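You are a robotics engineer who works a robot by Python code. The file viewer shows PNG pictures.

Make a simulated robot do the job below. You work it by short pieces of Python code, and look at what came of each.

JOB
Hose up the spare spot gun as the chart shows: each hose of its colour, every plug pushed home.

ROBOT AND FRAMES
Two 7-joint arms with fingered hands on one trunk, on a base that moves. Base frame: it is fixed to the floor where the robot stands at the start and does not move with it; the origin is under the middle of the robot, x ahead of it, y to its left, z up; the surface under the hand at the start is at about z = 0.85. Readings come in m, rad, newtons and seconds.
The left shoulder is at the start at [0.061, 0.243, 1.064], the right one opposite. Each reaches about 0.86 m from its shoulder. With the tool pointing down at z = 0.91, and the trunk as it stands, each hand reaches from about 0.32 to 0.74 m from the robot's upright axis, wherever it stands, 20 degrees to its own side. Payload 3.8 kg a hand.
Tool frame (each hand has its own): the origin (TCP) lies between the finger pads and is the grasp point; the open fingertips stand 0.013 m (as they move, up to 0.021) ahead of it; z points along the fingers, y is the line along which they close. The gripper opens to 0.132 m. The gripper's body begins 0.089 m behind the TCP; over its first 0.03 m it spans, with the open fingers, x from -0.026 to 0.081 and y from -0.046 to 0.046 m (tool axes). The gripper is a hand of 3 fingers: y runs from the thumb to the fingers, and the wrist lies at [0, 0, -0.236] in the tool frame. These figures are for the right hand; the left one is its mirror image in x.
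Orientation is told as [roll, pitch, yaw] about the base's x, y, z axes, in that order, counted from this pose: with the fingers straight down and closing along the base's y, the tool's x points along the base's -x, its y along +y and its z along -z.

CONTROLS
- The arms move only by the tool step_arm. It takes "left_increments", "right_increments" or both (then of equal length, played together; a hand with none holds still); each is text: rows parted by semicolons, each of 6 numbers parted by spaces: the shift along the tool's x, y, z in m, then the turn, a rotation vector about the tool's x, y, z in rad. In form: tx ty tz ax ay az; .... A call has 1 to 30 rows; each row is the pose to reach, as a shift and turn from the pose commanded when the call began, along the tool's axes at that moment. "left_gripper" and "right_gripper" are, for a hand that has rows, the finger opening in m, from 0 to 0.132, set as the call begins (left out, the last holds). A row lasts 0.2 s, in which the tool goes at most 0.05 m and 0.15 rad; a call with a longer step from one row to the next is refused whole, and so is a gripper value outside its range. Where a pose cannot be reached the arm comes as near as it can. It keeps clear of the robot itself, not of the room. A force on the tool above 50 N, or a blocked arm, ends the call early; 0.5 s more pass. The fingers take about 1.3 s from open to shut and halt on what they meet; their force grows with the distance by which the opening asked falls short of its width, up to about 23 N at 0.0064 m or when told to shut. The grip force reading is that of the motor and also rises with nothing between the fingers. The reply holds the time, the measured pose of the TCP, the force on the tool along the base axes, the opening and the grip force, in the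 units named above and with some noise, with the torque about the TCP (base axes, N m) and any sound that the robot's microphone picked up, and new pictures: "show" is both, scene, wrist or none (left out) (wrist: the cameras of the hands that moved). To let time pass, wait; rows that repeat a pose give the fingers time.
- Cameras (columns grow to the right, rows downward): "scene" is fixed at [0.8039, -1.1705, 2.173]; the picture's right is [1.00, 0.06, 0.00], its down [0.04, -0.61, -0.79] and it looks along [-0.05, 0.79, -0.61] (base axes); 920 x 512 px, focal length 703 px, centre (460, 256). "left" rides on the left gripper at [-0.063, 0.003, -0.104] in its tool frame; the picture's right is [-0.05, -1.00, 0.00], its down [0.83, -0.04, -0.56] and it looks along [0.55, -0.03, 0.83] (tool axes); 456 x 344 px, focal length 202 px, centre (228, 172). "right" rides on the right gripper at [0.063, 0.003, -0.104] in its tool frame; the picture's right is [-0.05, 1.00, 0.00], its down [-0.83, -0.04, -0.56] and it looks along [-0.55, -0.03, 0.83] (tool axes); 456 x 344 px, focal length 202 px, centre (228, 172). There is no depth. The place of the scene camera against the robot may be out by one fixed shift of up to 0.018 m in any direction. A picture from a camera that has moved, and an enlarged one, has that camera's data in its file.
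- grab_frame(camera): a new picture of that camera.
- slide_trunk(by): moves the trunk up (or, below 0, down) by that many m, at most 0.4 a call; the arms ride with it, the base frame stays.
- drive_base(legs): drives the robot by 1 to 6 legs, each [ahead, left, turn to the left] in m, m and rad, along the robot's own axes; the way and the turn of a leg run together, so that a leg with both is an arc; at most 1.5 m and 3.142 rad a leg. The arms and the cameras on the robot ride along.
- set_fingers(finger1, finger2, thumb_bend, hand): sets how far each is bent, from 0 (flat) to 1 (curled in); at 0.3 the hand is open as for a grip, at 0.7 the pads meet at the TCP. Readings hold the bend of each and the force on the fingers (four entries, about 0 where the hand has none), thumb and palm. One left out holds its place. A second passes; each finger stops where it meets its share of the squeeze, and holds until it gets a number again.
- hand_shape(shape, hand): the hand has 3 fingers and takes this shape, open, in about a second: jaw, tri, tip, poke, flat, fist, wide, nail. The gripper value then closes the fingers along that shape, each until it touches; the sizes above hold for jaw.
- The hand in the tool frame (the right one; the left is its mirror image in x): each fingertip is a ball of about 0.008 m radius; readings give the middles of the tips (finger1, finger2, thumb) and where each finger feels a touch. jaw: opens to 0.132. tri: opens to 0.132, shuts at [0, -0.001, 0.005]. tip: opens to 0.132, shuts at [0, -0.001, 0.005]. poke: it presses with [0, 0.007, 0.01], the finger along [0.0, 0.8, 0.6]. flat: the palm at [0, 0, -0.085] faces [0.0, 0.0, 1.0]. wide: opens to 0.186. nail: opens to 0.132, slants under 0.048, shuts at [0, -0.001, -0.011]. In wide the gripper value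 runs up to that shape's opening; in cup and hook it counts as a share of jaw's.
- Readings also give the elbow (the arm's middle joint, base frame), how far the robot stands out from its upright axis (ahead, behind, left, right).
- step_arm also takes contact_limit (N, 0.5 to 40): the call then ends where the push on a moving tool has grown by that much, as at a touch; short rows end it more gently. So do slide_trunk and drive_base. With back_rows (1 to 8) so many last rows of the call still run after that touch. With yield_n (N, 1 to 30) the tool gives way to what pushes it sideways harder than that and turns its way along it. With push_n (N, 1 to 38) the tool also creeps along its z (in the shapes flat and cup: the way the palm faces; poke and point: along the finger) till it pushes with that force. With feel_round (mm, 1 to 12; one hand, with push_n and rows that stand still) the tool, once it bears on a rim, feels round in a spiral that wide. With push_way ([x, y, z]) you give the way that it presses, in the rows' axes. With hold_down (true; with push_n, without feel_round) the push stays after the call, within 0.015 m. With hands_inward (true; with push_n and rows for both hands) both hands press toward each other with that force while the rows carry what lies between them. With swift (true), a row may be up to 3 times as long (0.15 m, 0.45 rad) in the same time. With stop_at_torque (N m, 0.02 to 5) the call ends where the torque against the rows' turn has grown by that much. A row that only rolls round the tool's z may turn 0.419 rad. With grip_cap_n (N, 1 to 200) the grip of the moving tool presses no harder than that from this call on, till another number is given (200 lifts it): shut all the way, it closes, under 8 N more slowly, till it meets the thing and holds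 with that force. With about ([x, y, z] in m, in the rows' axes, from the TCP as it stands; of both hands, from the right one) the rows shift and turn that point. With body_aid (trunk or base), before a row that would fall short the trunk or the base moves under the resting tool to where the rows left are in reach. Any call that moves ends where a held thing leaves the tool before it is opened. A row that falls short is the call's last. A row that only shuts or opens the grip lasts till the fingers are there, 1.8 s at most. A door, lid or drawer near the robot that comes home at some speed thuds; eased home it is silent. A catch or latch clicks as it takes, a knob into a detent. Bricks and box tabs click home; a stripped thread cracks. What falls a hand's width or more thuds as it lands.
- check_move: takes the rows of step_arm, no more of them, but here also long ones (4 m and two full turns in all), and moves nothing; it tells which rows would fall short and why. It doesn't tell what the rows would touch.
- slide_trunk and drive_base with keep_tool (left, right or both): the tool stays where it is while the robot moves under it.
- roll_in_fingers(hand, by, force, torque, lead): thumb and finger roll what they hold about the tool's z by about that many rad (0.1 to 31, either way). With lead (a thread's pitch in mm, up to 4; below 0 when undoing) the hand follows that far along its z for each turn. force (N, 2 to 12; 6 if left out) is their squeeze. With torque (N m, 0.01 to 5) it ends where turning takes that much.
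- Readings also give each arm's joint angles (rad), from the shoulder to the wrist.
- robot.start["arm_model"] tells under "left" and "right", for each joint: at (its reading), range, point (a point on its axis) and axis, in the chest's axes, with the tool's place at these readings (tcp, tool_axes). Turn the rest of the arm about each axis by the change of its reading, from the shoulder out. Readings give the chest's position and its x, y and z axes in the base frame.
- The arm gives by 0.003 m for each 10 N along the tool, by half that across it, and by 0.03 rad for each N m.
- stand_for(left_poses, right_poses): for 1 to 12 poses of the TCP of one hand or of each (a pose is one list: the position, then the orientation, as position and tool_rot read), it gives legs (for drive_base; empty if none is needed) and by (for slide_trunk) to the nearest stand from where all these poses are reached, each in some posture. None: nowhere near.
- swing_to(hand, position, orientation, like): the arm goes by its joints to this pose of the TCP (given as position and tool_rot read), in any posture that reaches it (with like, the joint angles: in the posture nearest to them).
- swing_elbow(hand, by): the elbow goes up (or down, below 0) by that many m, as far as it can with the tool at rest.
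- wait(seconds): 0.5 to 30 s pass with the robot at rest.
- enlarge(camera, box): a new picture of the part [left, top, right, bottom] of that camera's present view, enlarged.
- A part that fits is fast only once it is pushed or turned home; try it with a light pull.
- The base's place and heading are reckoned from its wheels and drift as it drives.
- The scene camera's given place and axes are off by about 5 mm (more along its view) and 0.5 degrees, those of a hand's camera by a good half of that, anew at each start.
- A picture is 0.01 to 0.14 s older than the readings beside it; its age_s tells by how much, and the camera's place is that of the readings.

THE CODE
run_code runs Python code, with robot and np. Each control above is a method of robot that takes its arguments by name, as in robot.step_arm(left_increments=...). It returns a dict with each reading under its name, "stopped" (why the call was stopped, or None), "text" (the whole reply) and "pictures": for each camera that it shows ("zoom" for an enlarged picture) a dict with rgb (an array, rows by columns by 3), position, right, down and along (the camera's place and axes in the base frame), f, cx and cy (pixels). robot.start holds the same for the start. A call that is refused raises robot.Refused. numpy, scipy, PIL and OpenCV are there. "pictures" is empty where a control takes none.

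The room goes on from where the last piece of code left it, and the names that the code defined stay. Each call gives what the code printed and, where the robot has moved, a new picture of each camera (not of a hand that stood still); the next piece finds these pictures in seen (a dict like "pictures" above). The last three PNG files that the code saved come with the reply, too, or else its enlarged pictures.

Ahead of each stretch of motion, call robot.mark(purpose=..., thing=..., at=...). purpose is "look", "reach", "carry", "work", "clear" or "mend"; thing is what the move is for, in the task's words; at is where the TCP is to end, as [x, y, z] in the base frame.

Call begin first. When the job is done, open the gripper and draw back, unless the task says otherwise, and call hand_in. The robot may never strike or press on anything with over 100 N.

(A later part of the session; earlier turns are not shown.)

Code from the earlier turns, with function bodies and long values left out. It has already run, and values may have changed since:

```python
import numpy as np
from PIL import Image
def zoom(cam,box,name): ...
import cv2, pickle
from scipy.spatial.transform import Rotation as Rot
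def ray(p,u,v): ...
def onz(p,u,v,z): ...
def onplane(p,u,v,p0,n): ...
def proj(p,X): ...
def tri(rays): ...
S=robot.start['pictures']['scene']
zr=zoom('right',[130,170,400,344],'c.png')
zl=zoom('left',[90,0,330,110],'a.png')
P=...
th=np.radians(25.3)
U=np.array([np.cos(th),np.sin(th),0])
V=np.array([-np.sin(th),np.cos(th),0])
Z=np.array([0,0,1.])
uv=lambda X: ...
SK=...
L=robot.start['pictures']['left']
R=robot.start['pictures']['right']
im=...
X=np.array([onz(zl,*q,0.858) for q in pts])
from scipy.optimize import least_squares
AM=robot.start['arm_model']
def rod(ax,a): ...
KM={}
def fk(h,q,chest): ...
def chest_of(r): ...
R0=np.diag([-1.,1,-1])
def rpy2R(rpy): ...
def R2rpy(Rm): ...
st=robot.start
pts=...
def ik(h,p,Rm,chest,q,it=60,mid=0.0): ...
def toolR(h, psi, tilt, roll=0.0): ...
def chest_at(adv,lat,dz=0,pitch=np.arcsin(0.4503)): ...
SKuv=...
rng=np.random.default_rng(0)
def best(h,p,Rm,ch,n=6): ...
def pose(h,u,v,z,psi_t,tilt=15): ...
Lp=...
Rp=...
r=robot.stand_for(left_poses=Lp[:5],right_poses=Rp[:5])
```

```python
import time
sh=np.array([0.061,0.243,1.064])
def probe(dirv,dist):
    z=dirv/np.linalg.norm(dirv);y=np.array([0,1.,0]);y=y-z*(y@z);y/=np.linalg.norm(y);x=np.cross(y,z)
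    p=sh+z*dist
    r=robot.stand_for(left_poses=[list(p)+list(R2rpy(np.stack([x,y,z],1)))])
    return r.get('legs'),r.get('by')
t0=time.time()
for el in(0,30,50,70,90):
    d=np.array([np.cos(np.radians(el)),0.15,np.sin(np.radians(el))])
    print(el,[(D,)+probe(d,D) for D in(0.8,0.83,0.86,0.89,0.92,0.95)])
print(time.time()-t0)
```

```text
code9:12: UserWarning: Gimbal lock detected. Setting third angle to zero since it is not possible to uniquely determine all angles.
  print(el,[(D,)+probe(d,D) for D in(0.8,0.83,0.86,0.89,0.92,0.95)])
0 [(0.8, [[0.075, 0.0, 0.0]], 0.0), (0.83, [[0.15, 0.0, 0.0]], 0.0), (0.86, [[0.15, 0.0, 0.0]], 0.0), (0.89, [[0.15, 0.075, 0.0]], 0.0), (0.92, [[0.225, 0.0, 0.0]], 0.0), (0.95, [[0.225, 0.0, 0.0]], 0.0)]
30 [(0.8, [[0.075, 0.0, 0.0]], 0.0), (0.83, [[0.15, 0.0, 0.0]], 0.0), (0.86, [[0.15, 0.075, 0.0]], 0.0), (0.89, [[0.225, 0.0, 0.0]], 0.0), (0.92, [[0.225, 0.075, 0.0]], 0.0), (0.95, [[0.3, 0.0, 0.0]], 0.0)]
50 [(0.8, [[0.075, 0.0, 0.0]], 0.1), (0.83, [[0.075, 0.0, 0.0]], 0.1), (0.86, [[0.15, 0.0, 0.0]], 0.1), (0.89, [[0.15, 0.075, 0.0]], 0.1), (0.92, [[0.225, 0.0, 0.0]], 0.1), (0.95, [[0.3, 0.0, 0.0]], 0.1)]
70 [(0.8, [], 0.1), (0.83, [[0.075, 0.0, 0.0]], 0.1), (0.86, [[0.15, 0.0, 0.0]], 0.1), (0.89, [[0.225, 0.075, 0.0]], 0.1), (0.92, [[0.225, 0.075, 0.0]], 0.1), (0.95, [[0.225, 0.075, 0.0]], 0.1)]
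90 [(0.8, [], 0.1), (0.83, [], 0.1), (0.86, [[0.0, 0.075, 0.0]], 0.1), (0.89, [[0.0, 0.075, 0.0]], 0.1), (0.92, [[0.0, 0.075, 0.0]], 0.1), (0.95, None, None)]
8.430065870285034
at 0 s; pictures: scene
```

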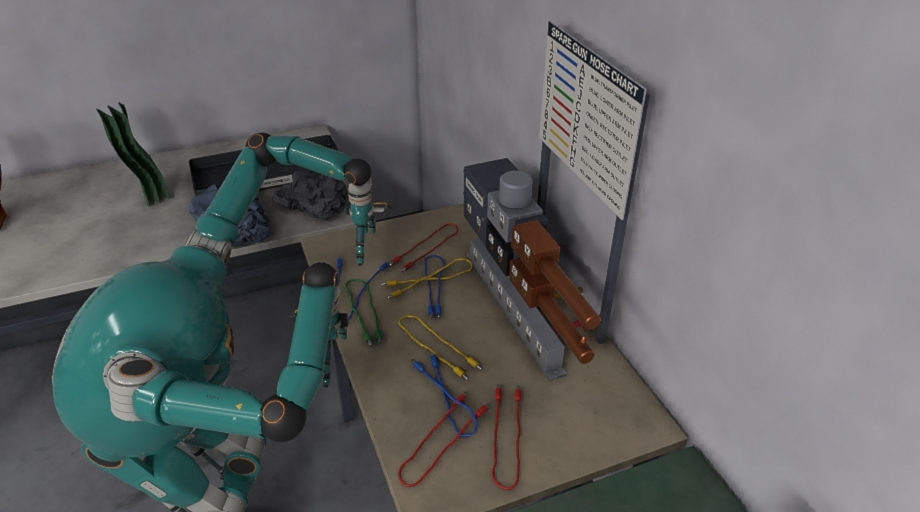

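```python
Y=np.array([0,1.,0])
for n,(u,v) in dict(disp=(234,345),belly=(222,375),knee=(260,465),knee2=(245,440),hip=(107,457),back=(53,390),shin=(245,505)).items():
    print(n,[onplane(S,u,v,np.array([0,y,0]),Y) for y in(0,-0.1,-0.15)])
for n,(u,v) in dict(a=(408,322),b=(440,312),c=(456,296),d=(395,243),e=(292,181),f=(420,275)).items():
    o,d=ray(L,u,v);print(n,[o+d*(z-o[2])/d[2] for z in(0.9,0.8,0.5,0.2,0.0)])
zq=zoom('left',[270,160,456,344],'a.png')
zq=zoom('scene',[20,230,400,512],'b.png')
```

```text
disp [array([0.1866, 0.    , 0.9671]), array([ 0.2393, -0.1   ,  1.0701]), array([ 0.2657, -0.15  ,  1.1216])]
belly [array([0.1342, 0.    , 0.8585]), array([ 0.1915, -0.1   ,  0.9708]), array([ 0.2201, -0.15  ,  1.0269])]
knee [array([0.1658, 0.    , 0.4908]), array([ 0.2204, -0.1   ,  0.6345]), array([ 0.2476, -0.15  ,  0.7064])]
knee2 [array([0.1438, 0.    , 0.601 ]), array([ 0.2002, -0.1   ,  0.7353]), array([ 0.2284, -0.15  ,  0.8024])]
hip [array([-0.2779,  0.    ,  0.4901]), array([-0.1854, -0.1   ,  0.6339]), array([-0.1392, -0.15  ,  0.7058])]
back [array([-0.3345,  0.    ,  0.7699]), array([-0.2372, -0.1   ,  0.8898]), array([-0.1886, -0.15  ,  0.9497])]
shin [array([0.0838, 0.    , 0.2861]), array([ 0.1453, -0.1   ,  0.4473]), array([ 0.1761, -0.15  ,  0.5279])]
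a [array([-0.0086, -0.0236,  0.9   ]), array([-0.2756, -0.2498,  0.8   ]), array([-1.0769, -0.9283,  0.5   ]), array([-1.8781, -1.6069,  0.2   ]), array([-2.4122, -2.0593,  0.    ])]
b [array([ 0.044 , -0.0637,  0.9   ]), array([-0.1956, -0.3108,  0.8   ]), array([-0.9144, -1.0521,  0.5   ]), array([-1.6333, -1.7934,  0.2   ]), array([-2.1125, -2.2876,  0.    ])]
c [array([ 0.1123, -0.0508,  0.9   ]), array([-0.0917, -0.2912,  0.8   ]), array([-0.7036, -1.0124,  0.5   ]), array([-1.3156, -1.7336,  0.2   ]), array([-1.7236, -2.2144,  0.    ])]
d [array([0.2623, 0.1484, 0.9   ]), array([0.1365, 0.0119, 0.8   ]), array([-0.2409, -0.3975,  0.5   ]), array([-0.6182, -0.8069,  0.2   ]), array([-0.8698, -1.0798,  0.    ])]
e [array([0.3672, 0.3276, 0.9   ]), array([0.2961, 0.2846, 0.8   ]), array([0.083 , 0.1556, 0.5   ]), array([-0.1302,  0.0266,  0.2   ]), array([-0.2723, -0.0594,  0.    ])]
f [array([0.1801, 0.0611, 0.9   ]), array([ 0.0115, -0.1209,  0.8   ]), array([-0.4944, -0.667 ,  0.5   ]), array([-1.0003, -1.213 ,  0.2   ]), array([-1.3375, -1.5771,  0.    ])]
{'position': array([0.5034, 0.41  , 1.0917]), 'right': array([ 0.0528, -0.9986, -0.0005]), 'down': array([-0.8311, -0.0442,  0.5544]), 'along': array([-0.5536, -0.0288, -0.8323]), 'f': 377.5, 'cx': 29.7, 'cy': 22.4, 'age_s': 0.02} (344, 456, 3)
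{'position': array([ 0.8039, -1.1705,  2.173 ]), 'right': array([0.9981, 0.0618, 0.    ]), 'down': array([ 0.0379, -0.6114, -0.7904]), 'along': array([-0.0489,  0.7889, -0.6126]), 'f': 1277.0, 'cx': 835.2, 'cy': 47.2, 'age_s': 0.099} (512, 920, 3)
at 0 s; pictures: a.png, b.png
```

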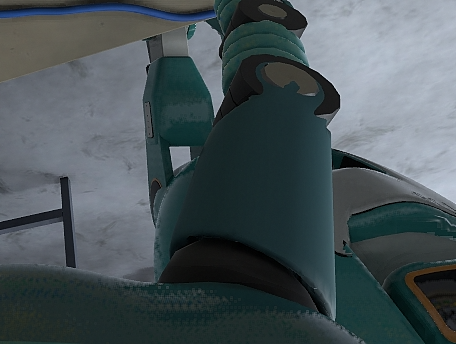

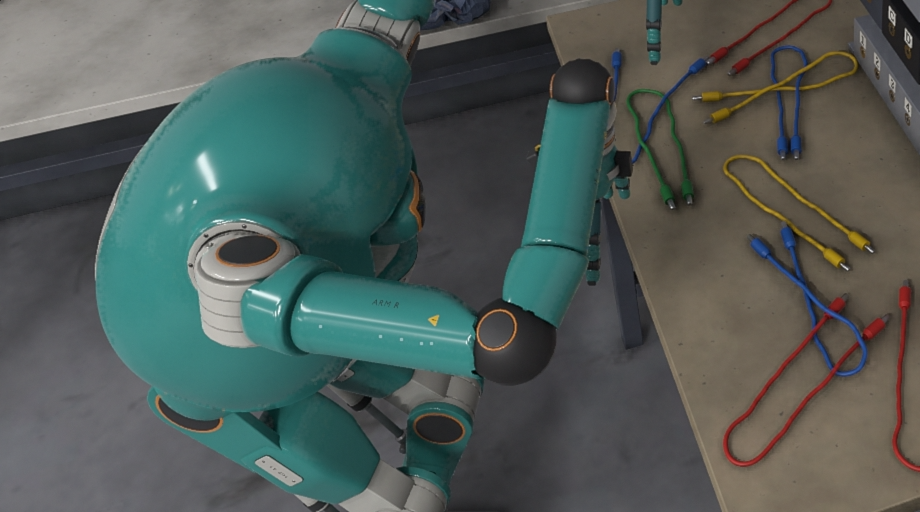

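```python
robot.mark(purpose='reach',thing='hoses on the table',at=[0.44,-0.032,1.08])
r=robot.slide_trunk(by=0.09);print(r['text'])
last=r
```

```text
time: 1.7
left_position: [0.4426, 0.4052, 1.0759]
left_tool_rot: [0.002, 0.004, 0.0]
left_wrist_force: [-0.4, -0.4, -0.2]
left_wrist_torque: [-0.02, -0.01, 0.02]
left_width: 0.132
left_gripper_force: 0.1
left_shape: jaw
left_bend: [0.3, 0.3, 0.3]
left_finger forces: [0.1, 0.0, 0.1, 0.0, 0.0, 0.0]
left_fingertips: [[-0.012, 0.0736, 0.0047], [0.0124, 0.0743, 0.0053], [0.0007, -0.0752, 0.0039]]
left_joint angles: [-0.401, 2.461, 0.421, 1.553, -0.778, 1.281, -1.367]
left_elbow: [0.1542, 0.4417, 1.3765]
right_position: [0.4393, -0.0311, 1.0749]
right_tool_rot: [-0.002, 0.004, -0.002]
right_wrist_force: [0.1, -0.5, 0.4]
right_wrist_torque: [0.02, 0.02, -0.01]
right_width: 0.132
right_gripper_force: 0.0
right_shape: jaw
right_bend: [0.3, 0.3, 0.3]
right_finger forces: [0.1, 0.0, 0.0, 0.1, 0.1, 0.0]
right_fingertips: [[0.012, 0.0739, 0.005], [-0.0122, 0.0742, 0.0052], [0.0, -0.074, 0.0037]]
right_joint angles: [1.669, 0.599, -0.836, 1.641, 1.587, -1.995, -0.185]
right_elbow: [0.3569, -0.29, 1.1882]
trunk travel left (down, up): [-0.465, 0.017]
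robot x, y, heading: [-0.001, 0.0003, -0.003]
stands out: [0.53, 0.28, 0.516, 0.361]
chest position: [-0.0027, 0.0005, 1.1686]
chest axes: [[0.9796, -0.0001, -0.2009], [0.0, 1.0, -0.0001], [0.2009, 0.0001, 0.9796]]
at 2 s; pictures: scene, right, left
```

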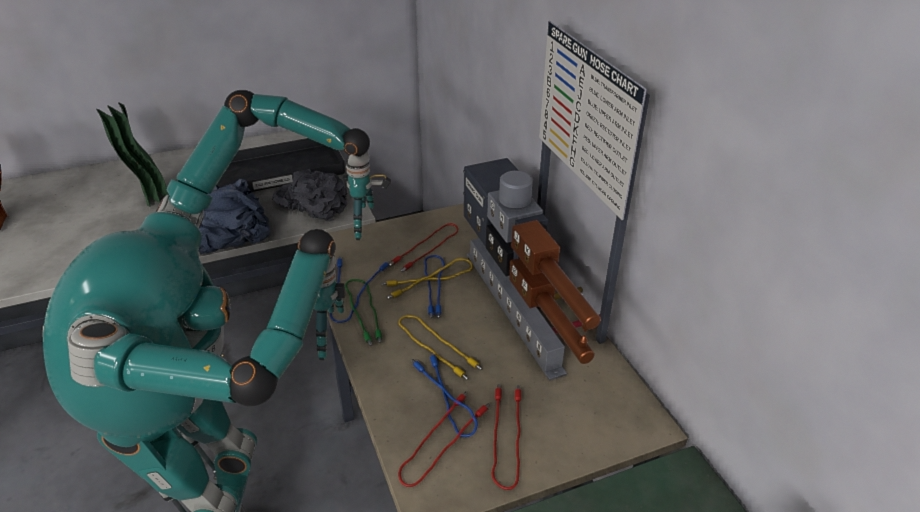

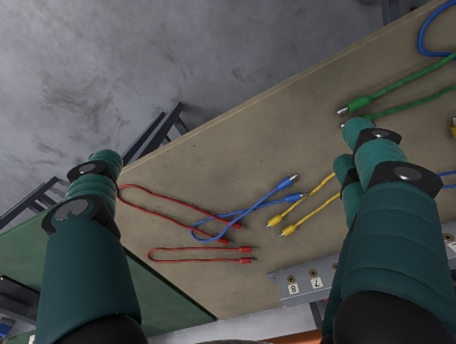

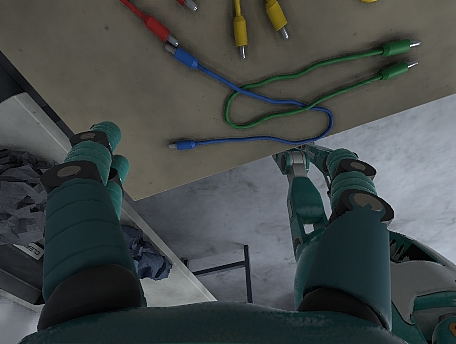

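```python
zr3=zoom('right',[255,245,345,315],'a.png')
def chest2(adv,lat):
    Rz=rod(Z,th);return adv*U+lat*V+Rz@np.array([-0.002,0,1.1686]),Rz@rod(np.array([0,1.,0]),np.arcsin(0.2009))
SKuv={'1':(0.132,.875),'2':(.072,.875),'3':(.012,.875),'4':(-.048,.875),'5':(-.108,.875),'6':(-.168,.875),'8':(-.289,.875),'A':(.183,.995),'C':(.022,.995),'D':(-.038,.995),'E':(-.128,.995),'G':(.021,1.105),'H':(-.039,1.105),'J':(-.129,1.105),'K':(-.19,1.105)}
for adv in(0.22,0.25):
    ch=chest2(adv,-0.05)
    for h in('left','right'):
      for roll in(0,20):
        print(adv,h,roll,{k:float(round(best(h,0.87*U+v*V+(z+.009)*Z,toolR(h,th,np.radians(15),np.radians(roll*(-1 if h=='left' else 1))),ch,4)[0],2)) for k,(v,z) in SKuv.items()})
print(toolR('left',th,.26,-.35)[:,2]@V)
```

```text
{'position': array([ 0.3774, -0.029 ,  1.1792]), 'right': array([ 0.0535,  0.9986, -0.0009]), 'down': array([ 0.8334, -0.0442,  0.5509]), 'along': array([ 0.5501, -0.0302, -0.8346]), 'f': 992.2, 'cx': -125.8, 'cy': -358.7, 'age_s': 0.033} (344, 456, 3)
0.22 left 0 {'1': 0.7, '2': 0.25, '3': -1.0, '4': -1.0, '5': -1.0, '6': -1.0, '8': -1.0, 'A': 0.73, 'C': 0.62, 'D': 0.04, 'E': -1.0, 'G': 0.18, 'H': -1.0, 'J': -1.0, 'K': -1.0}
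0.22 left 20 {'1': 0.93, '2': 0.97, '3': 0.71, '4': 0.61, '5': 0.63, '6': 0.39, '8': -1.0, 'A': 0.89, 'C': 0.61, 'D': 0.66, 'E': 0.71, 'G': 0.65, 'H': 0.72, 'J': 0.38, 'K': -1.0}
0.22 right 0 {'1': -1.0, '2': -1.0, '3': -1.0, '4': 0.68, '5': 0.74, '6': 0.75, '8': 0.77, 'A': -1.0, 'C': -1.0, 'D': 0.61, 'E': 0.64, 'G': -1.0, 'H': 0.37, 'J': 0.5, 'K': 0.52}
0.22 right 20 {'1': -1.0, '2': 0.34, '3': 0.69, '4': 0.86, '5': 0.87, '6': 0.87, '8': 0.83, 'A': -1.0, 'C': 0.74, 'D': 0.75, 'E': 0.88, 'G': 0.57, 'H': 0.63, 'J': 0.62, 'K': 0.6}
0.25 left 0 {'1': -1.0, '2': 0.82, '3': 0.47, '4': 0.76, '5': 0.53, '6': -1.0, '8': -1.0, 'A': 0.65, 'C': 0.63, 'D': 0.48, 'E': -1.0, 'G': 0.6, 'H': 0.6, 'J': 0.16, 'K': -1.0}
0.25 left 20 {'1': 0.61, '2': 0.67, '3': 1.04, '4': 1.0, '5': 0.83, '6': 0.55, '8': -1.0, 'A': 0.7, 'C': 0.62, 'D': 0.73, 'E': 0.53, 'G': 0.61, 'H': 0.08, 'J': 0.05, 'K': 0.52}
0.25 right 0 {'1': -1.0, '2': -1.0, '3': 0.57, '4': 0.73, '5': 0.74, '6': 0.76, '8': 0.78, 'A': -1.0, 'C': 0.59, 'D': 0.62, 'E': 0.67, 'G': 0.34, 'H': 0.49, 'J': 0.53, 'K': 0.54}
0.25 right 20 {'1': -1.0, '2': 0.6, '3': 0.78, '4': 0.89, '5': 1.05, '6': 0.88, '8': 0.85, 'A': -1.0, 'C': 0.77, 'D': 0.77, 'E': 0.77, 'G': 0.67, 'H': 0.67, 'J': 0.65, 'K': 0.63}
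-0.33137300464924613
at 2 s; pictures: a.png
```

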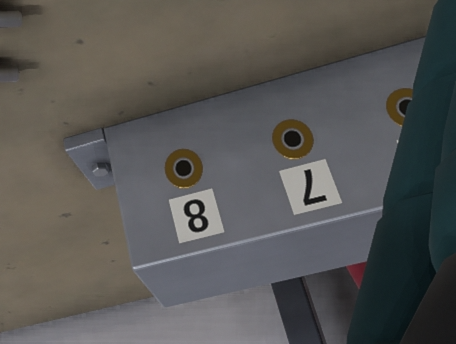

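```python
tgt=0.245*U-0.05*V-np.array([-0.001,0.0003,0]);phi=th+0.003
M=np.array([[np.sin(phi),-(1-np.cos(phi))],[1-np.cos(phi),np.sin(phi)]])/phi
a,l=np.linalg.solve(M,(rod(Z,0.003)@tgt)[:2]);print(a,l,phi)
robot.mark(purpose='reach',thing='hoses on the table',at=list(0.685*U-0.082*V+1.075*Z))
r=robot.drive_base(legs=[[float(a),float(l),float(phi)]]);print(r['text']);last=r
```

```text
0.2529840208751958 0.004771272286088641 0.4445683007545654
time: 4.1
left_position: [0.4743, 0.6139, 1.0788]
left_tool_rot: [0.003, 0.001, 0.438]
left_wrist_force: [-0.7, 0.3, 0.3]
left_wrist_torque: [-0.01, -0.01, 0.0]
left_width: 0.132
left_gripper_force: 0.1
left_shape: jaw
left_bend: [0.3, 0.3, 0.3]
left_finger forces: [0.0, 0.0, 0.0, 0.0, 0.0, 0.0]
left_fingertips: [[-0.012, 0.0736, 0.0047], [0.0124, 0.0743, 0.0053], [0.0007, -0.0752, 0.0039]]
left_joint angles: [-0.394, 2.459, 0.419, 1.555, -0.78, 1.283, -1.365]
left_elbow: [0.1953, 0.527, 1.3775]
right_position: [0.6585, 0.2182, 1.0773]
right_tool_rot: [-0.002, -0.001, 0.436]
right_wrist_force: [0.0, -1.1, 0.1]
right_wrist_torque: [0.02, -0.01, 0.01]
right_width: 0.132
right_gripper_force: 0.0
right_shape: jaw
right_bend: [0.3, 0.3, 0.3]
right_finger forces: [0.0, 0.0, 0.0, 0.1, 0.0, 0.0]
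right_fingertips: [[0.012, 0.0739, 0.005], [-0.0122, 0.0742, 0.0052], [0.0, -0.074, 0.0037]]
right_joint angles: [1.67, 0.602, -0.833, 1.646, 1.588, -1.997, -0.183]
right_elbow: [0.6973, -0.052, 1.1907]
trunk travel left (down, up): [-0.465, 0.016]
robot x, y, heading: [0.2436, 0.0609, 0.436]
stands out: [0.528, 0.28, 0.516, 0.362]
chest position: [0.2456, 0.0597, 1.17]
chest axes: [[0.8876, 0.4152, -0.1994], [-0.4237, 0.9058, 0.0001], [0.1806, 0.0844, 0.9799]]
at 4 s; pictures: scene, right, left
```

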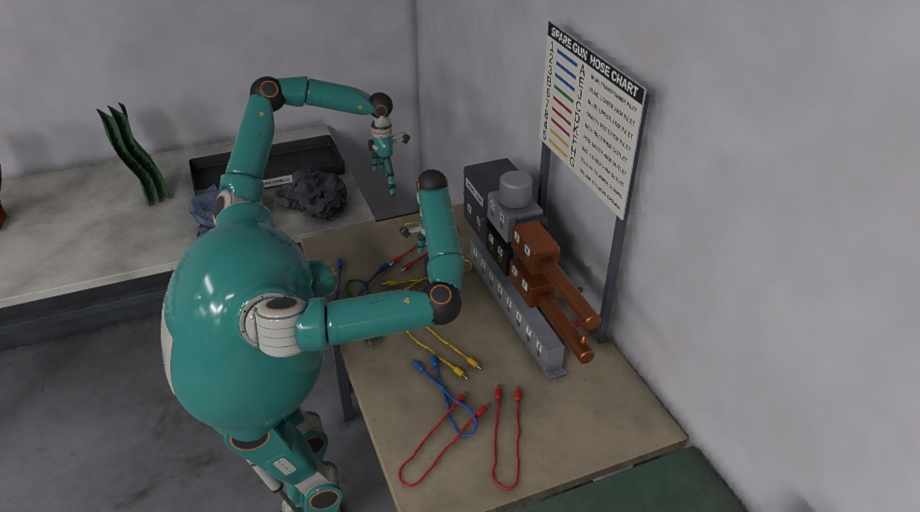

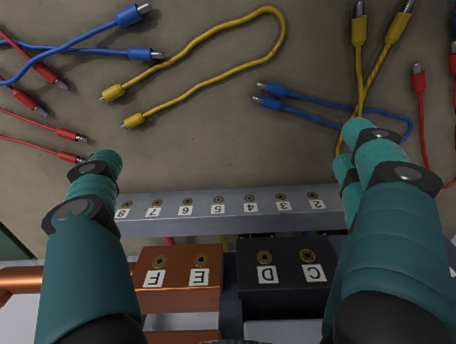

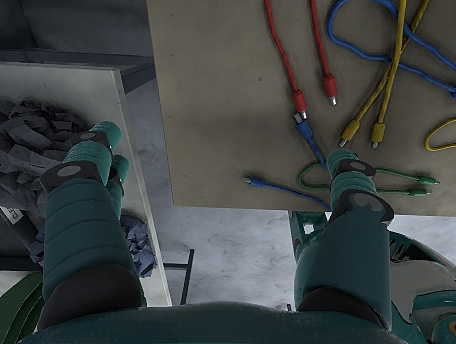

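```python
def zoom(cam,box,name=None,pr=False):
    r=robot.enlarge(camera=cam,box=[float(b) for b in box])
    p=r['pictures']['zoom']
    if name:Image.fromarray(p['rgb']).save(name)
    if pr:print({a:b for a,b in p.items() if a!='rgb'}, p['rgb'].shape)
    return p
def big(ps,name,s=2):
    ims=[cv2.resize(p['rgb'] if isinstance(p,dict) else p,None,fx=s,fy=s,interpolation=cv2.INTER_CUBIC) for p in ps]
    Image.fromarray(np.concatenate(ims,1)).save(name)
s1=zoom('right',[110,175,230,290],pr=True);s2=zoom('right',[215,170,335,290],pr=True)
big([s1,s2],'a.png')
s3=zoom('right',[20,0,200,170]);s4=zoom('right',[240,0,456,190])
big([s3,s4],'b.png')
s5=zoom('left',[230,60,456,230]);s6=zoom('left',[260,0,456,150])
big([s5,s6],'c.png')
V1=dict(seen)
```

```text
{'position': array([0.6019, 0.1934, 1.1811]), 'right': array([-0.3753,  0.9269, -0.0006]), 'down': array([0.7706, 0.3123, 0.5555]), 'along': array([ 0.5151,  0.208 , -0.8315]), 'f': 603.9, 'cx': 401.5, 'cy': -9.0, 'age_s': 0.03} (344, 456, 3)
{'position': array([0.6019, 0.1934, 1.1811]), 'right': array([-0.3753,  0.9269, -0.0006]), 'down': array([0.7706, 0.3123, 0.5555]), 'along': array([ 0.5151,  0.208 , -0.8315]), 'f': 578.8, 'cx': 93.3, 'cy': 5.7, 'age_s': 0.03} (344, 456, 3)
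at 4 s; pictures: a.png, b.png, c.png
```

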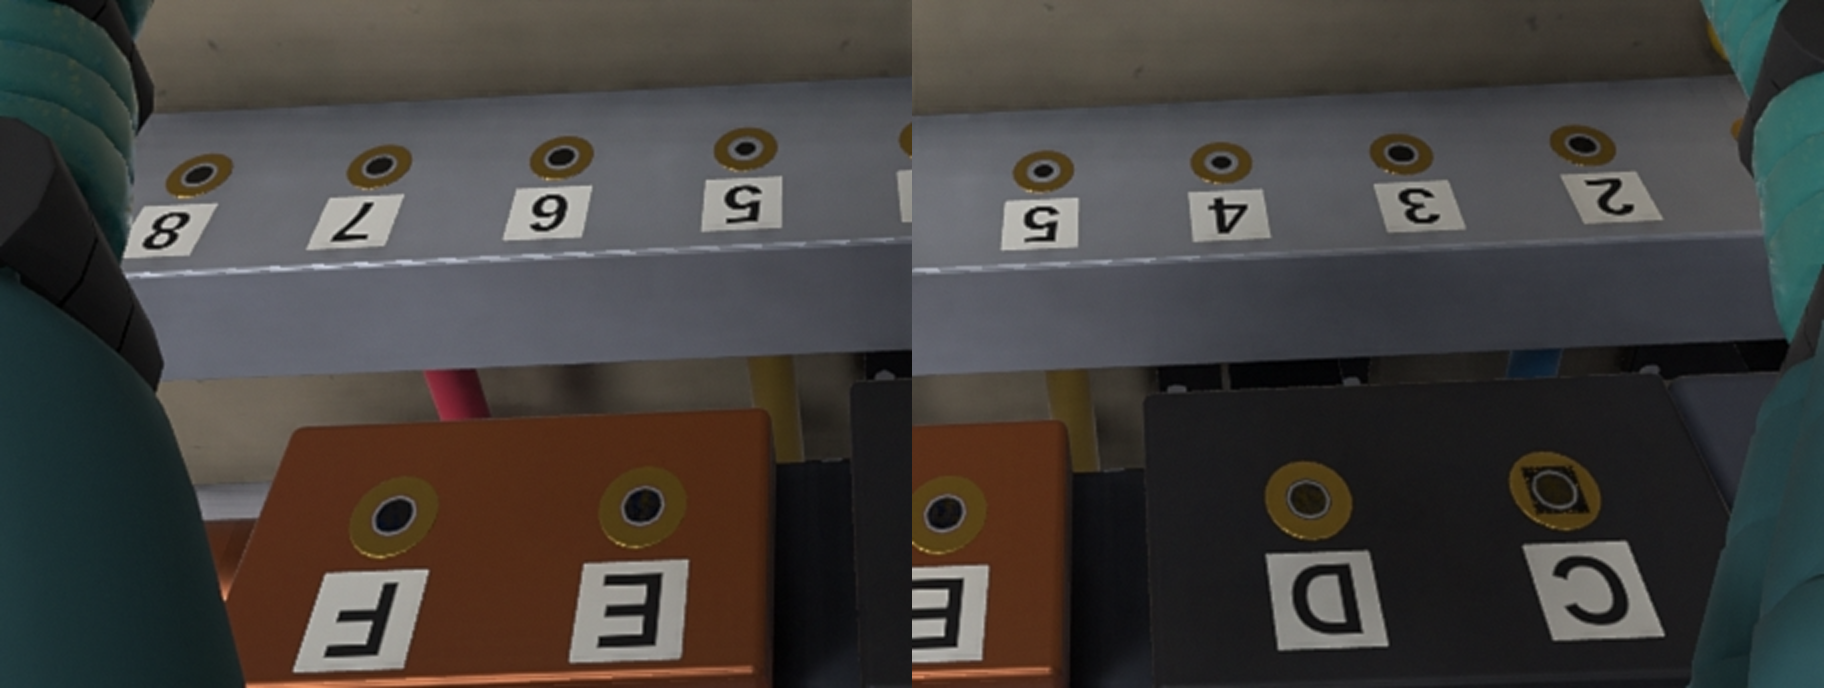

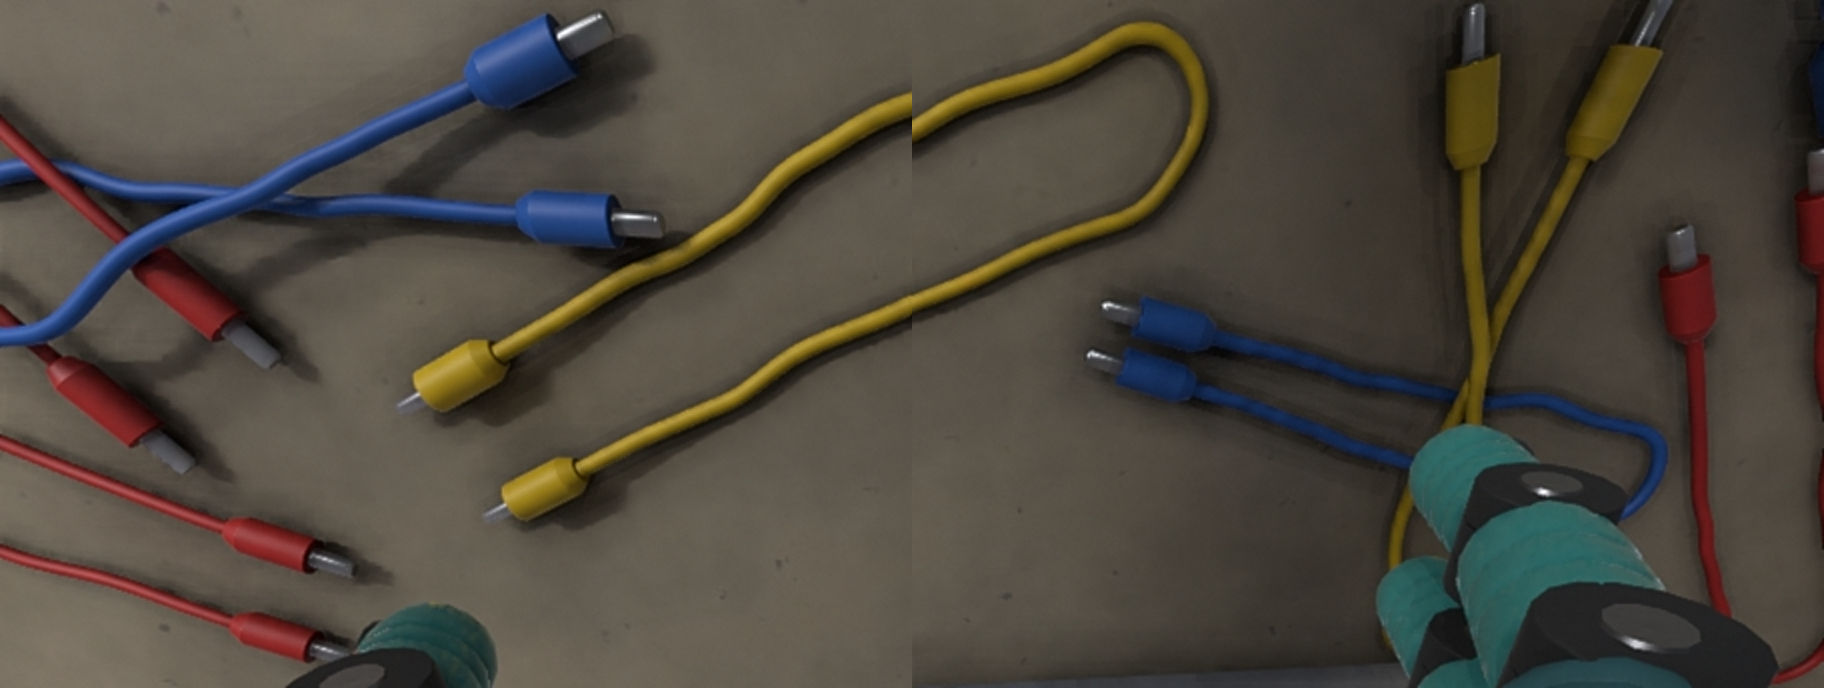

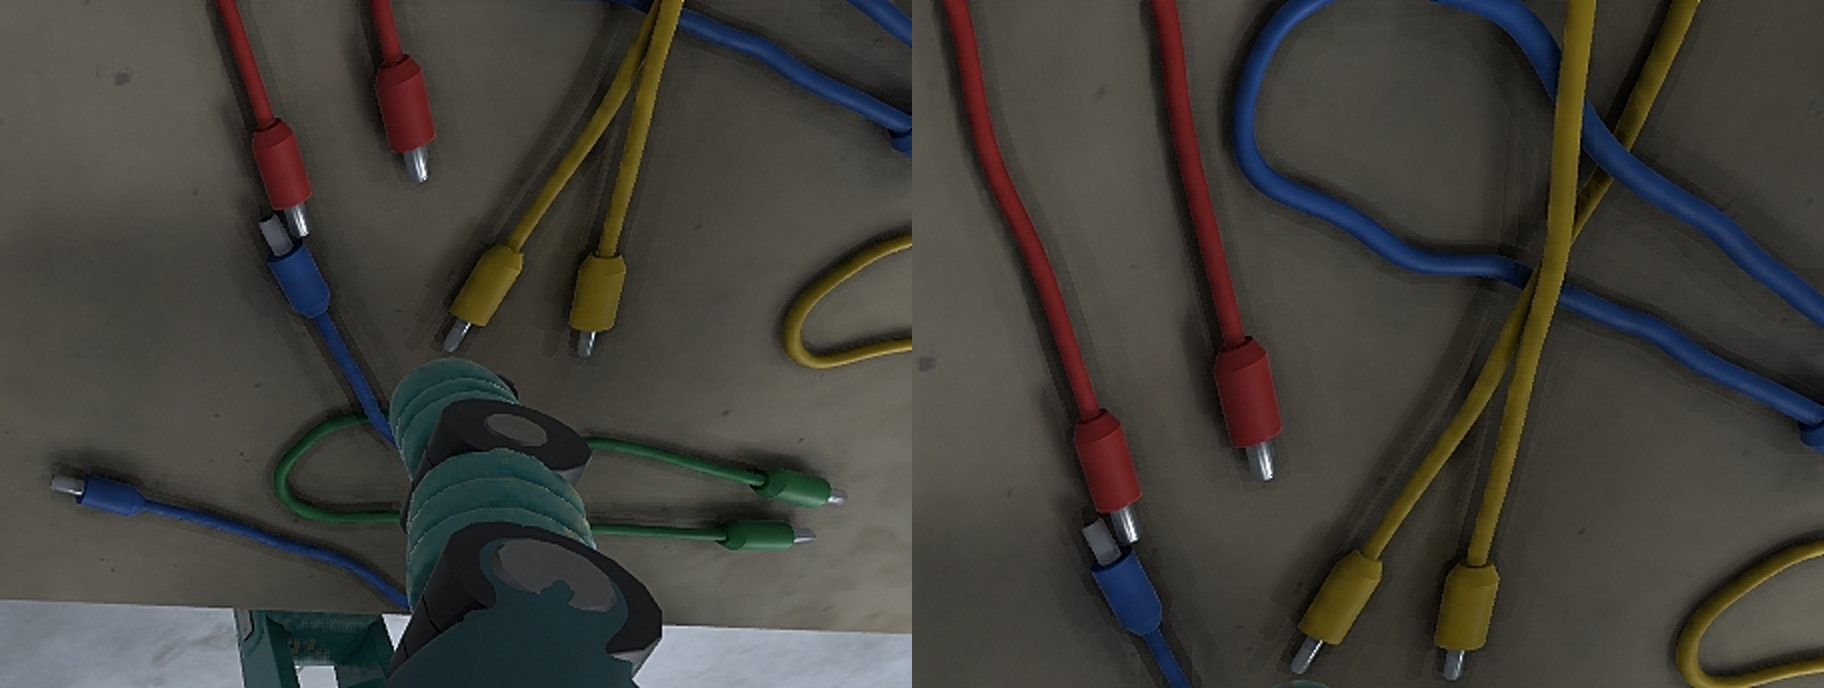

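```python
from scipy.ndimage import map_coordinates, gaussian_filter
from scipy.optimize import minimize
def sample(img,uvp):
    c=[uvp[...,1]-0.5,uvp[...,0]-0.5]
    if img.ndim==2:return map_coordinates(img,c,order=1,mode='nearest')
    return np.stack([map_coordinates(img[...,k],c,order=1,mode='nearest') for k in range(img.shape[2])],-1)
def brass(rgb):
    f=rgb.astype(float);r,g,b=f[...,0],f[...,1],f[...,2]
    s=(g-b)/(g+b+8);q=g/(r+4)
    return np.clip((s-0.15)/0.25,0,1)*np.clip((q-0.52)/0.14,0,1)*np.clip((1.0-q)/0.08,0,1)
def rect(p,X0,half=0.02,res=0.0002):
    g=np.arange(-half,half+1e-9,res);a,b=np.meshgrid(g,g)
    X=X0-a[...,None]*V-b[...,None]*Z
    return sample(p['rgb'].astype(float),proj(p,X)),g
def find_ring(p,X0,half=0.022,r0=0.011):
    im,g=rect(p,X0,half);res=g[1]-g[0];m=brass(im).astype(np.float32)
    n=int(0.014/res);k=np.arange(-n,n+1)*res;rr=np.hypot(*np.meshgrid(k,k))
    K=((rr<r0-0.0005)&(rr>0.007))*1.0;K/=K.sum();K2=((rr>r0+0.0008)&(rr<0.014))*1.0;K3=(rr<0.004)*1.0
    sc=cv2.filter2D(m,-1,(K-0.7*K2/K2.sum()-0.3*K3/K3.sum()).astype(np.float32),borderType=cv2.BORDER_CONSTANT)
    iy,ix=np.unravel_index(sc.argmax(),sc.shape);c=np.array([ix,iy],float)
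    ms=gaussian_filter(m,1.0);rad=r0/res
    for it in range(3):
        an=np.linspace(0,2*np.pi,90,endpoint=False);rs=rad+np.arange(-12,12.01,0.5)
        xs=c[0]+np.cos(an)[:,None]*rs;ys=c[1]+np.sin(an)[:,None]*rs
        pr=map_coordinates(ms,[ys,xs],order=1);gr=-np.gradient(pr,axis=1);j=gr.argmax(1)
        w=np.clip(gr,0,None)**2*(np.abs(np.arange(len(rs))[None]-j[:,None])<=5);re=(w*rs).sum(1)/(w.sum(1)+1e-12)
        ok=(gr.max(1)>0.03)
        if ok.sum()<20:return None
        pts=np.c_[c[0]+np.cos(an)*re,c[1]+np.sin(an)*re][ok]
        o=least_squares(lambda x:np.hypot(*(pts-x[:2]).T)-x[2],np.r_[c,rad],loss='cauchy',f_scale=0.7)
        c=o.x[:2];rad=o.x[2]
    X=X0-(g[0]+c[0]*res)*V-(g[0]+c[1]*res)*Z
    vis=np.ascontiguousarray(np.clip(im*1.4,0,255).astype(np.uint8));cv2.circle(vis,(int(round(c[0]*16)),int(round(c[1]*16))),int(rad*16),(0,255,0),1,cv2.LINE_AA,4);cv2.drawMarker(vis,(int(round(c[0])),int(round(c[1]))),(255,0,0),cv2.MARKER_CROSS,8)
    inl=(np.abs(o.fun)<1.2).sum()/90
    return dict(px=proj(p,X),X=X,r=rad*res,q=inl,vis=vis,p={k:v for k,v in p.items() if k!='rgb'})
def zoom_at(cam,pfull,X,size=0.06):
    c=proj(pfull,X);d=(X-pfull['position'])@pfull['along'];H,W=pfull['rgb'].shape[:2]
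    hh=max(pfull['f']*size/2/d,H/12);hw=hh*W/H
    hh=min(hh,H/2);hw=min(hw,W/2)
    cx=np.clip(c[0],hw,W-hw);cy=np.clip(c[1],hh,H-hh)
    return zoom(cam,[cx-hw,cy-hh,cx+hw,cy+hh])
OBS=[]  # (camera, stand, name, ring dict)
p0=0.888*U
man={'8':(s1,199,175),'7':(s1,379,166),'6':(s1,561,157),'5':(s1,745,148),'F':(s1,394,516),'E':(s1,642,507),'4':(s2,309,162),'3':(s2,489,153),'2':(s2,670,145),'D':(s2,396,498),'C':(s2,642,490)}
vis=[]
for n,(p,u,v) in man.items():
    X0=onplane(p,u/2,v/2,p0,U);o=find_ring(zoom_at('right',V1['right'],X0),X0);OBS.append(('right',1,n,o));vis.append(o['vis']);print(n,uv(o['X']),round(o['r'],4),round(o['q'],2))
for n,(p,u,v) in {'8':(zr3,184,168),'7':(zr3,293,139)}.items():
    X0=onplane(p,u,v,p0,U);o=find_ring(p,X0);OBS.append(('right',0,n,o));vis.append(o['vis']);print(n,uv(o['X']),round(o['r'],4),round(o['q'],2))
X0=onplane(zr,287,295,p0,U);o=find_ring(zr,X0);OBS.append(('right',0,'8',o));vis.append(o['vis']);print(uv(o['X']))
for n,(p,u,v) in SK.items():
    X0=onplane(p,u,v,p0,U);o=find_ring(zoom_at('scene',V1['scene'],X0),X0)
    if o: OBS.append(('scene',0,n,o));vis.append(o['vis']);print('scene',n,uv(o['X']),round(o['r'],4),round(o['q'],2))
def sheet(vis,name,cols=8):
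    vis=list(vis)
    while len(vis)%cols:vis.append(np.zeros_like(vis[0]))
    Image.fromarray(np.concatenate([np.concatenate(vis[i:i+cols],1) for i in range(0,len(vis),cols)],0)).save(name)
sheet([cv2.resize(v,(150,150)) for v in vis],'a.png')
```

```text
8 [ 0.888  -0.2959  0.8868] 0.01 1.0
7 [ 0.888  -0.2361  0.8863] 0.01 1.0
6 [ 0.888  -0.1761  0.8858] 0.01 1.0
5 [ 0.888  -0.1161  0.8853] 0.01 1.0
F [ 0.888  -0.1955  1.0115] 0.0105 0.99
E [ 0.888  -0.1356  1.0111] 0.0106 0.99
4 [ 0.888  -0.0559  0.8848] 0.0101 1.0
3 [0.888  0.0044 0.8843] 0.0101 1.0
2 [0.888  0.0648 0.8838] 0.0101 1.0
D [ 0.888  -0.0455  1.0106] 0.0104 0.88
C [0.888  0.0146 1.0103] 0.0105 0.86
8 [ 0.888  -0.296   0.8827] 0.0099 1.0
7 [ 0.888  -0.2353  0.8826] 0.0099 1.0
[ 0.888  -0.2945  0.8827]
scene 1 [0.888  0.1324 0.868 ] 0.0099 0.81
scene 2 [0.888  0.0724 0.8675] 0.0097 0.64
scene 3 [0.888  0.0121 0.8669] 0.0096 0.66
scene 4 [ 0.888  -0.0482  0.8664] 0.0096 0.66
scene 5 [ 0.888  -0.1084  0.8658] 0.0096 0.78
scene 6 [ 0.888  -0.1687  0.8652] 0.0096 0.78
scene 7 [ 0.888  -0.2291  0.8647] 0.0097 0.86
scene 8 [ 0.888  -0.2895  0.8642] 0.0097 0.8
scene A [0.888  0.1819 0.9949] 0.0098 0.51
scene B [0.888  0.1117 0.9943] 0.0098 0.52
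scene C [0.888  0.0205 0.9943] 0.0105 0.44
scene D [ 0.888  -0.0395  0.9938] 0.0105 0.5
scene E [ 0.888  -0.1292  0.9923] 0.0106 0.41
scene F [ 0.888  -0.1893  0.9917] 0.0107 0.39
scene G [0.888  0.021  1.1046] 0.0096 0.8
scene H [ 0.888  -0.0393  1.1043] 0.0096 0.76
scene J [ 0.888  -0.1295  1.1033] 0.0107 0.58
scene K [ 0.888  -0.1898  1.1029] 0.0107 0.62
at 4 s; pictures: a.png
```

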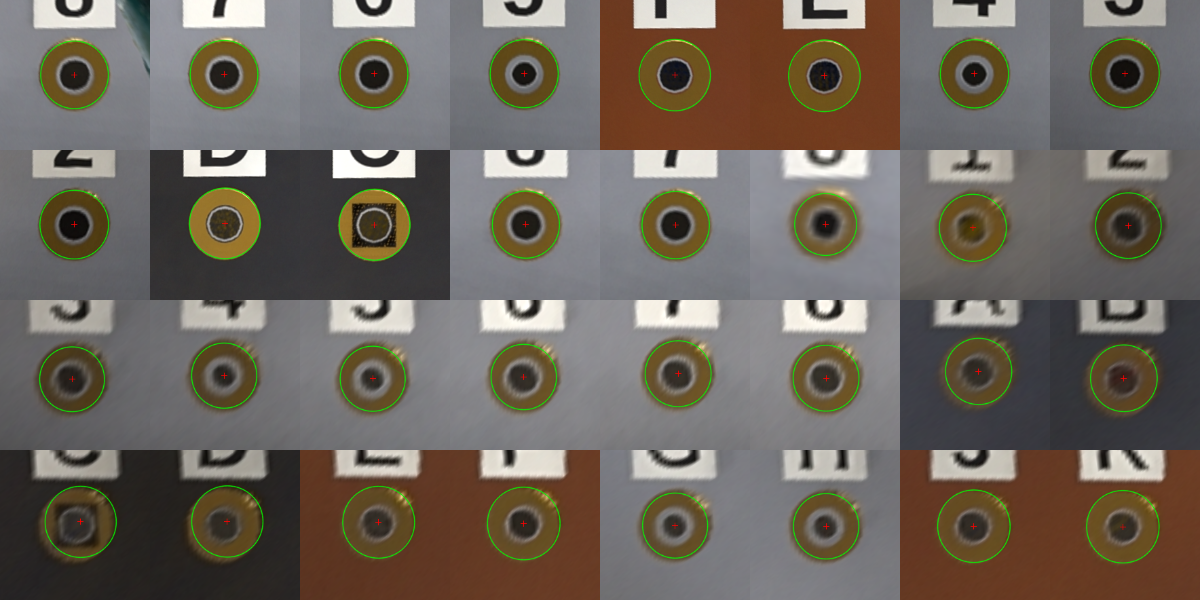

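```python
from scipy.spatial import ConvexHull
def colmap(rgb,c):
    f=gaussian_filter(rgb.astype(float),(0.7,0.7,0));r,g,b=f[...,0],f[...,1],f[...,2]
    cl=lambda x,a,b_:np.clip((x-a)/(b_-a),0,1)
    if c=='r':return cl((r-np.maximum(g,b))/(r+10),0.15,0.55)
    if c=='b':return cl((b-r)/(b+10),0.1,0.5)*cl((b-g)/(b+10),0.08,0.25)
    if c=='g':return cl((g-r)/(g+10),0.05,0.45)*cl((g-b)/(g+10),0.12,0.3)
    if c=='y':return cl((g-b)/(g+10),0.25,0.65)*cl(r/(g+3),0.85,1.0)
    if c=='t':return cl((np.minimum(g,b)-r)/(g+10),0.12,0.3)*cl(0.25-np.abs(g-b)/(np.maximum(g,b)+10),0,0.08)
DIM=dict(R=0.008,L=0.028,Lc=0.034,Rc=0.0045,Lp=0.016)
def frame(d):
    a=np.cross(d,[0.3,0.2,1.]);a/=np.linalg.norm(a);return a,np.cross(d,a)
AN=np.linspace(0,2*np.pi,72,endpoint=False)
def circles(F,d,prof):
    a,b=frame(d);ring=np.cos(AN)[:,None]*a+np.sin(AN)[:,None]*b
    return np.concatenate([F+s*d+r*ring for s,r in prof])
def bodyprof(D):return [(0,D['R']),(-D['L'],D['R']),(-D['Lc'],D['Rc'])]
def pinprof(c,D):
    rp=0.003 if c=='y' else 0.004
    return [(0,rp),(D['Lp']-0.002,rp),(D['Lp'],rp*0.6)]
def hull(p,F,d,prof):
    q=proj(p,circles(F,d,prof));return q[ConvexHull(q).vertices]
def resamp(h,n):
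    c=np.r_[h,h[:1]];s=np.r_[0,np.cumsum(np.linalg.norm(np.diff(c,axis=0),axis=1))];t=np.linspace(0,s[-1],n,endpoint=False)
    q=np.c_[np.interp(t,s,c[:,0]),np.interp(t,s,c[:,1])];tg=np.roll(q,-1,0)-np.roll(q,1,0);nr=np.c_[tg[:,1],-tg[:,0]];return q,nr/np.linalg.norm(nr,axis=1)[:,None]
def sdist(h,pts):
    e=np.roll(h,-1,0)-h;n=np.c_[e[:,1],-e[:,0]];n/=np.linalg.norm(n,axis=1)[:,None]+1e-12
    return (pts@n.T-(h*n).sum(1)).max(1)
def edgepts(p,m,teal,h,rng_,n=140):
    q,nr=resamp(h,n);t=np.arange(-rng_,rng_+.01,0.5);S_=q[:,None]+nr[:,None]*t[None,:,None]
    pr=sample(m,S_);g=np.zeros_like(pr);g[:,4:-4]=pr[:,:-8]-pr[:,8:]
    j=(g*np.exp(-0.5*(t/rng_)**2)).argmax(1);w=np.clip(g,0,None)**3*(np.abs(np.arange(len(t))[None]-j[:,None])<=5);te=(w*t).sum(1)/(w.sum(1)+1e-12)
    e=q+nr*te[:,None];H,W=m.shape
    ok=(g[np.arange(n),j]>0.3)&(sample(teal,e+nr*3)<0.35)&(e[:,0]>2)&(e[:,1]>2)&(e[:,0]<W-2)&(e[:,1]<H-2)
    return e[ok]
def dirv(y,pt):return np.array([np.cos(y)*np.cos(pt),np.sin(y)*np.cos(pt),np.sin(pt)])
def fit_plug(ps,c,F,d,zs=0.001,ps_=0.04,z0=0.858,extra=None,D=DIM,fitdim=False,search=(0.006,0.003,0.0015,0.001)):
    """F: middle of the body's front face; d: axis toward the pin"""
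    ms=[(colmap(p['rgb'],c),colmap(p['rgb'],'t')) for p in ps]
    x=np.r_[F,np.arctan2(d[1],d[0]),np.arcsin(d[2])];keys=['R','L','Lc','Rc']
    if fitdim:x=np.r_[x,[D[k] for k in keys]]
    DD=lambda x:(dict(D,**dict(zip(keys,x[5:]))) if fitdim else D)
    for sr in search:
        E=[];sc=[]
        for p,(m,tl) in zip(ps,ms):
            k=p['f']/((x[:3]-p['position'])@p['along']);sc.append(k)
            E.append(edgepts(p,m,tl,hull(p,x[:3],dirv(*x[3:5]),bodyprof(DD(x))),max(5,round(sr*k))))
        def res(x):
            out=[]
            for p,e,k in zip(ps,E,sc):
                s=sdist(hull(p,x[:3],dirv(*x[3:5]),bodyprof(DD(x))),e)/max(0.7,k*sr*0.15)
                out.append(0.4*np.sign(s)*np.sqrt(np.log1p(s*s)))
            if z0 is not None: out.append([(x[2]-0.014*np.sin(x[4])-z0)/zs,x[4]/ps_])
            if extra is not None: out.append(extra(x[:3],dirv(*x[3:5])))
            return np.concatenate(out)
        o=least_squares(res,x,x_scale=np.r_[[1e-3]*3,[.03]*2,[1e-3]*(len(x)-5)],diff_step=None,max_nfev=40);x=o.x
    F,d=x[:3],dirv(*x[3:5]);vis=[];rms=[]
    for p,e,k in zip(ps,E,sc):
        h=hull(p,F,d,bodyprof(DD(x)));rms.append((len(e),round(float(np.median(np.abs(sdist(h,e)))/k*1000),2) if len(e) else None))
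        im=np.ascontiguousarray(np.clip(p['rgb']*1.35,0,255).astype(np.uint8))
        for hh,col in((h,(255,255,255)),(hull(p,F,d,pinprof(c,D)),(255,0,255))):
            cv2.polylines(im,[np.round((hh-0.5)*16).astype(np.int32)],True,col,1,cv2.LINE_AA,4)
        for q in e[::2]:cv2.circle(im,(int(q[0]),int(q[1])),1,(0,255,255),-1)
        vis.append(im)
    return dict(F=F,d=d,x=x,rms=rms,vis=vis,c=c)
def showfit(o,n=''):
    d=o['d'];print(n,'F uvz',uv(o['F']),'yaw_t %.1f pitch %.1f'%(np.degrees(np.arctan2(d@V,d@U)),np.degrees(np.arcsin(d[2]))),o['rms'])
PL={}
for n,(p,t,b) in P.items():
    T=onz(p,*t,0.858);B=onz(p,*b,0.858);d=(T-B)/np.linalg.norm(T-B);PL[n]=dict(F=(T+B)/2+0.009*d+np.array([0,0.012,0]),d=d,c=n[0])
vis=[]
for n,cam in[('y2a','right'),('y2b','right'),('b3b','right'),('r3a','right'),('r1b','right'),('b2a','right'),('r1b','left'),('y1a','left')]:
    q=PL[n];zp=zoom_at(cam,V1[cam],q['F']-0.008*q['d'],0.07)
    o=fit_plug([zp],q['c'],q['F'],q['d'],search=(0.008,0.005,0.003,0.0015));showfit(o,n);vis+=o['vis']
    o2=fit_plug([zp],q['c'],o['F'],o['d'],fitdim=True,search=(0.002,0.001));print('   dims',o2['x'][5:],o2['rms'])
sheet(vis,'a.png',4)
```

```text
y2a F uvz [ 0.6924 -0.2743  0.8562] yaw_t -68.8 pitch -3.0 [(130, 0.14)]
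   dims [0.0078 0.0259 0.0372 0.0024] [(132, 0.05)]
y2b F uvz [ 0.7376 -0.2562  0.8564] yaw_t -68.5 pitch -2.7 [(132, 0.19)]
   dims [0.0078 0.0262 0.0347 0.0034] [(132, 0.04)]
b3b F uvz [ 0.6413 -0.187   0.8573] yaw_t 83.9 pitch -0.2 [(102, 0.16)]
   dims [0.0078 0.026  0.0319 0.0048] [(117, 0.05)]
r3a F uvz [ 0.756  -0.3506  0.8582] yaw_t 67.1 pitch 3.5 [(121, 0.06)]
   dims [0.0079 0.0262 0.0324 0.0049] [(123, 0.03)]
r1b F uvz [0.6866 0.1891 0.8579] yaw_t -146.4 pitch 4.9 [(116, 0.19)]
   dims [0.0078 0.026  0.0315 0.0052] [(116, 0.04)]
b2a F uvz [ 0.693 -0.028  0.858] yaw_t -107.7 pitch 0.5 [(120, 0.14)]
   dims [0.0081 0.026  0.0355 0.0028] [(122, 0.08)]
r1b F uvz [0.6896 0.1904 0.857 ] yaw_t -150.5 pitch -0.7 [(120, 0.29)]
   dims [ 0.0077  0.0255  0.0353 -0.0027] [(129, 0.04)]
y1a F uvz [0.6195 0.143  0.8574] yaw_t 165.5 pitch -0.0 [(114, 0.37)]
   dims [0.0075 0.0263 0.0345 0.0026] [(133, 0.1)]
at 4 s; pictures: a.png
```

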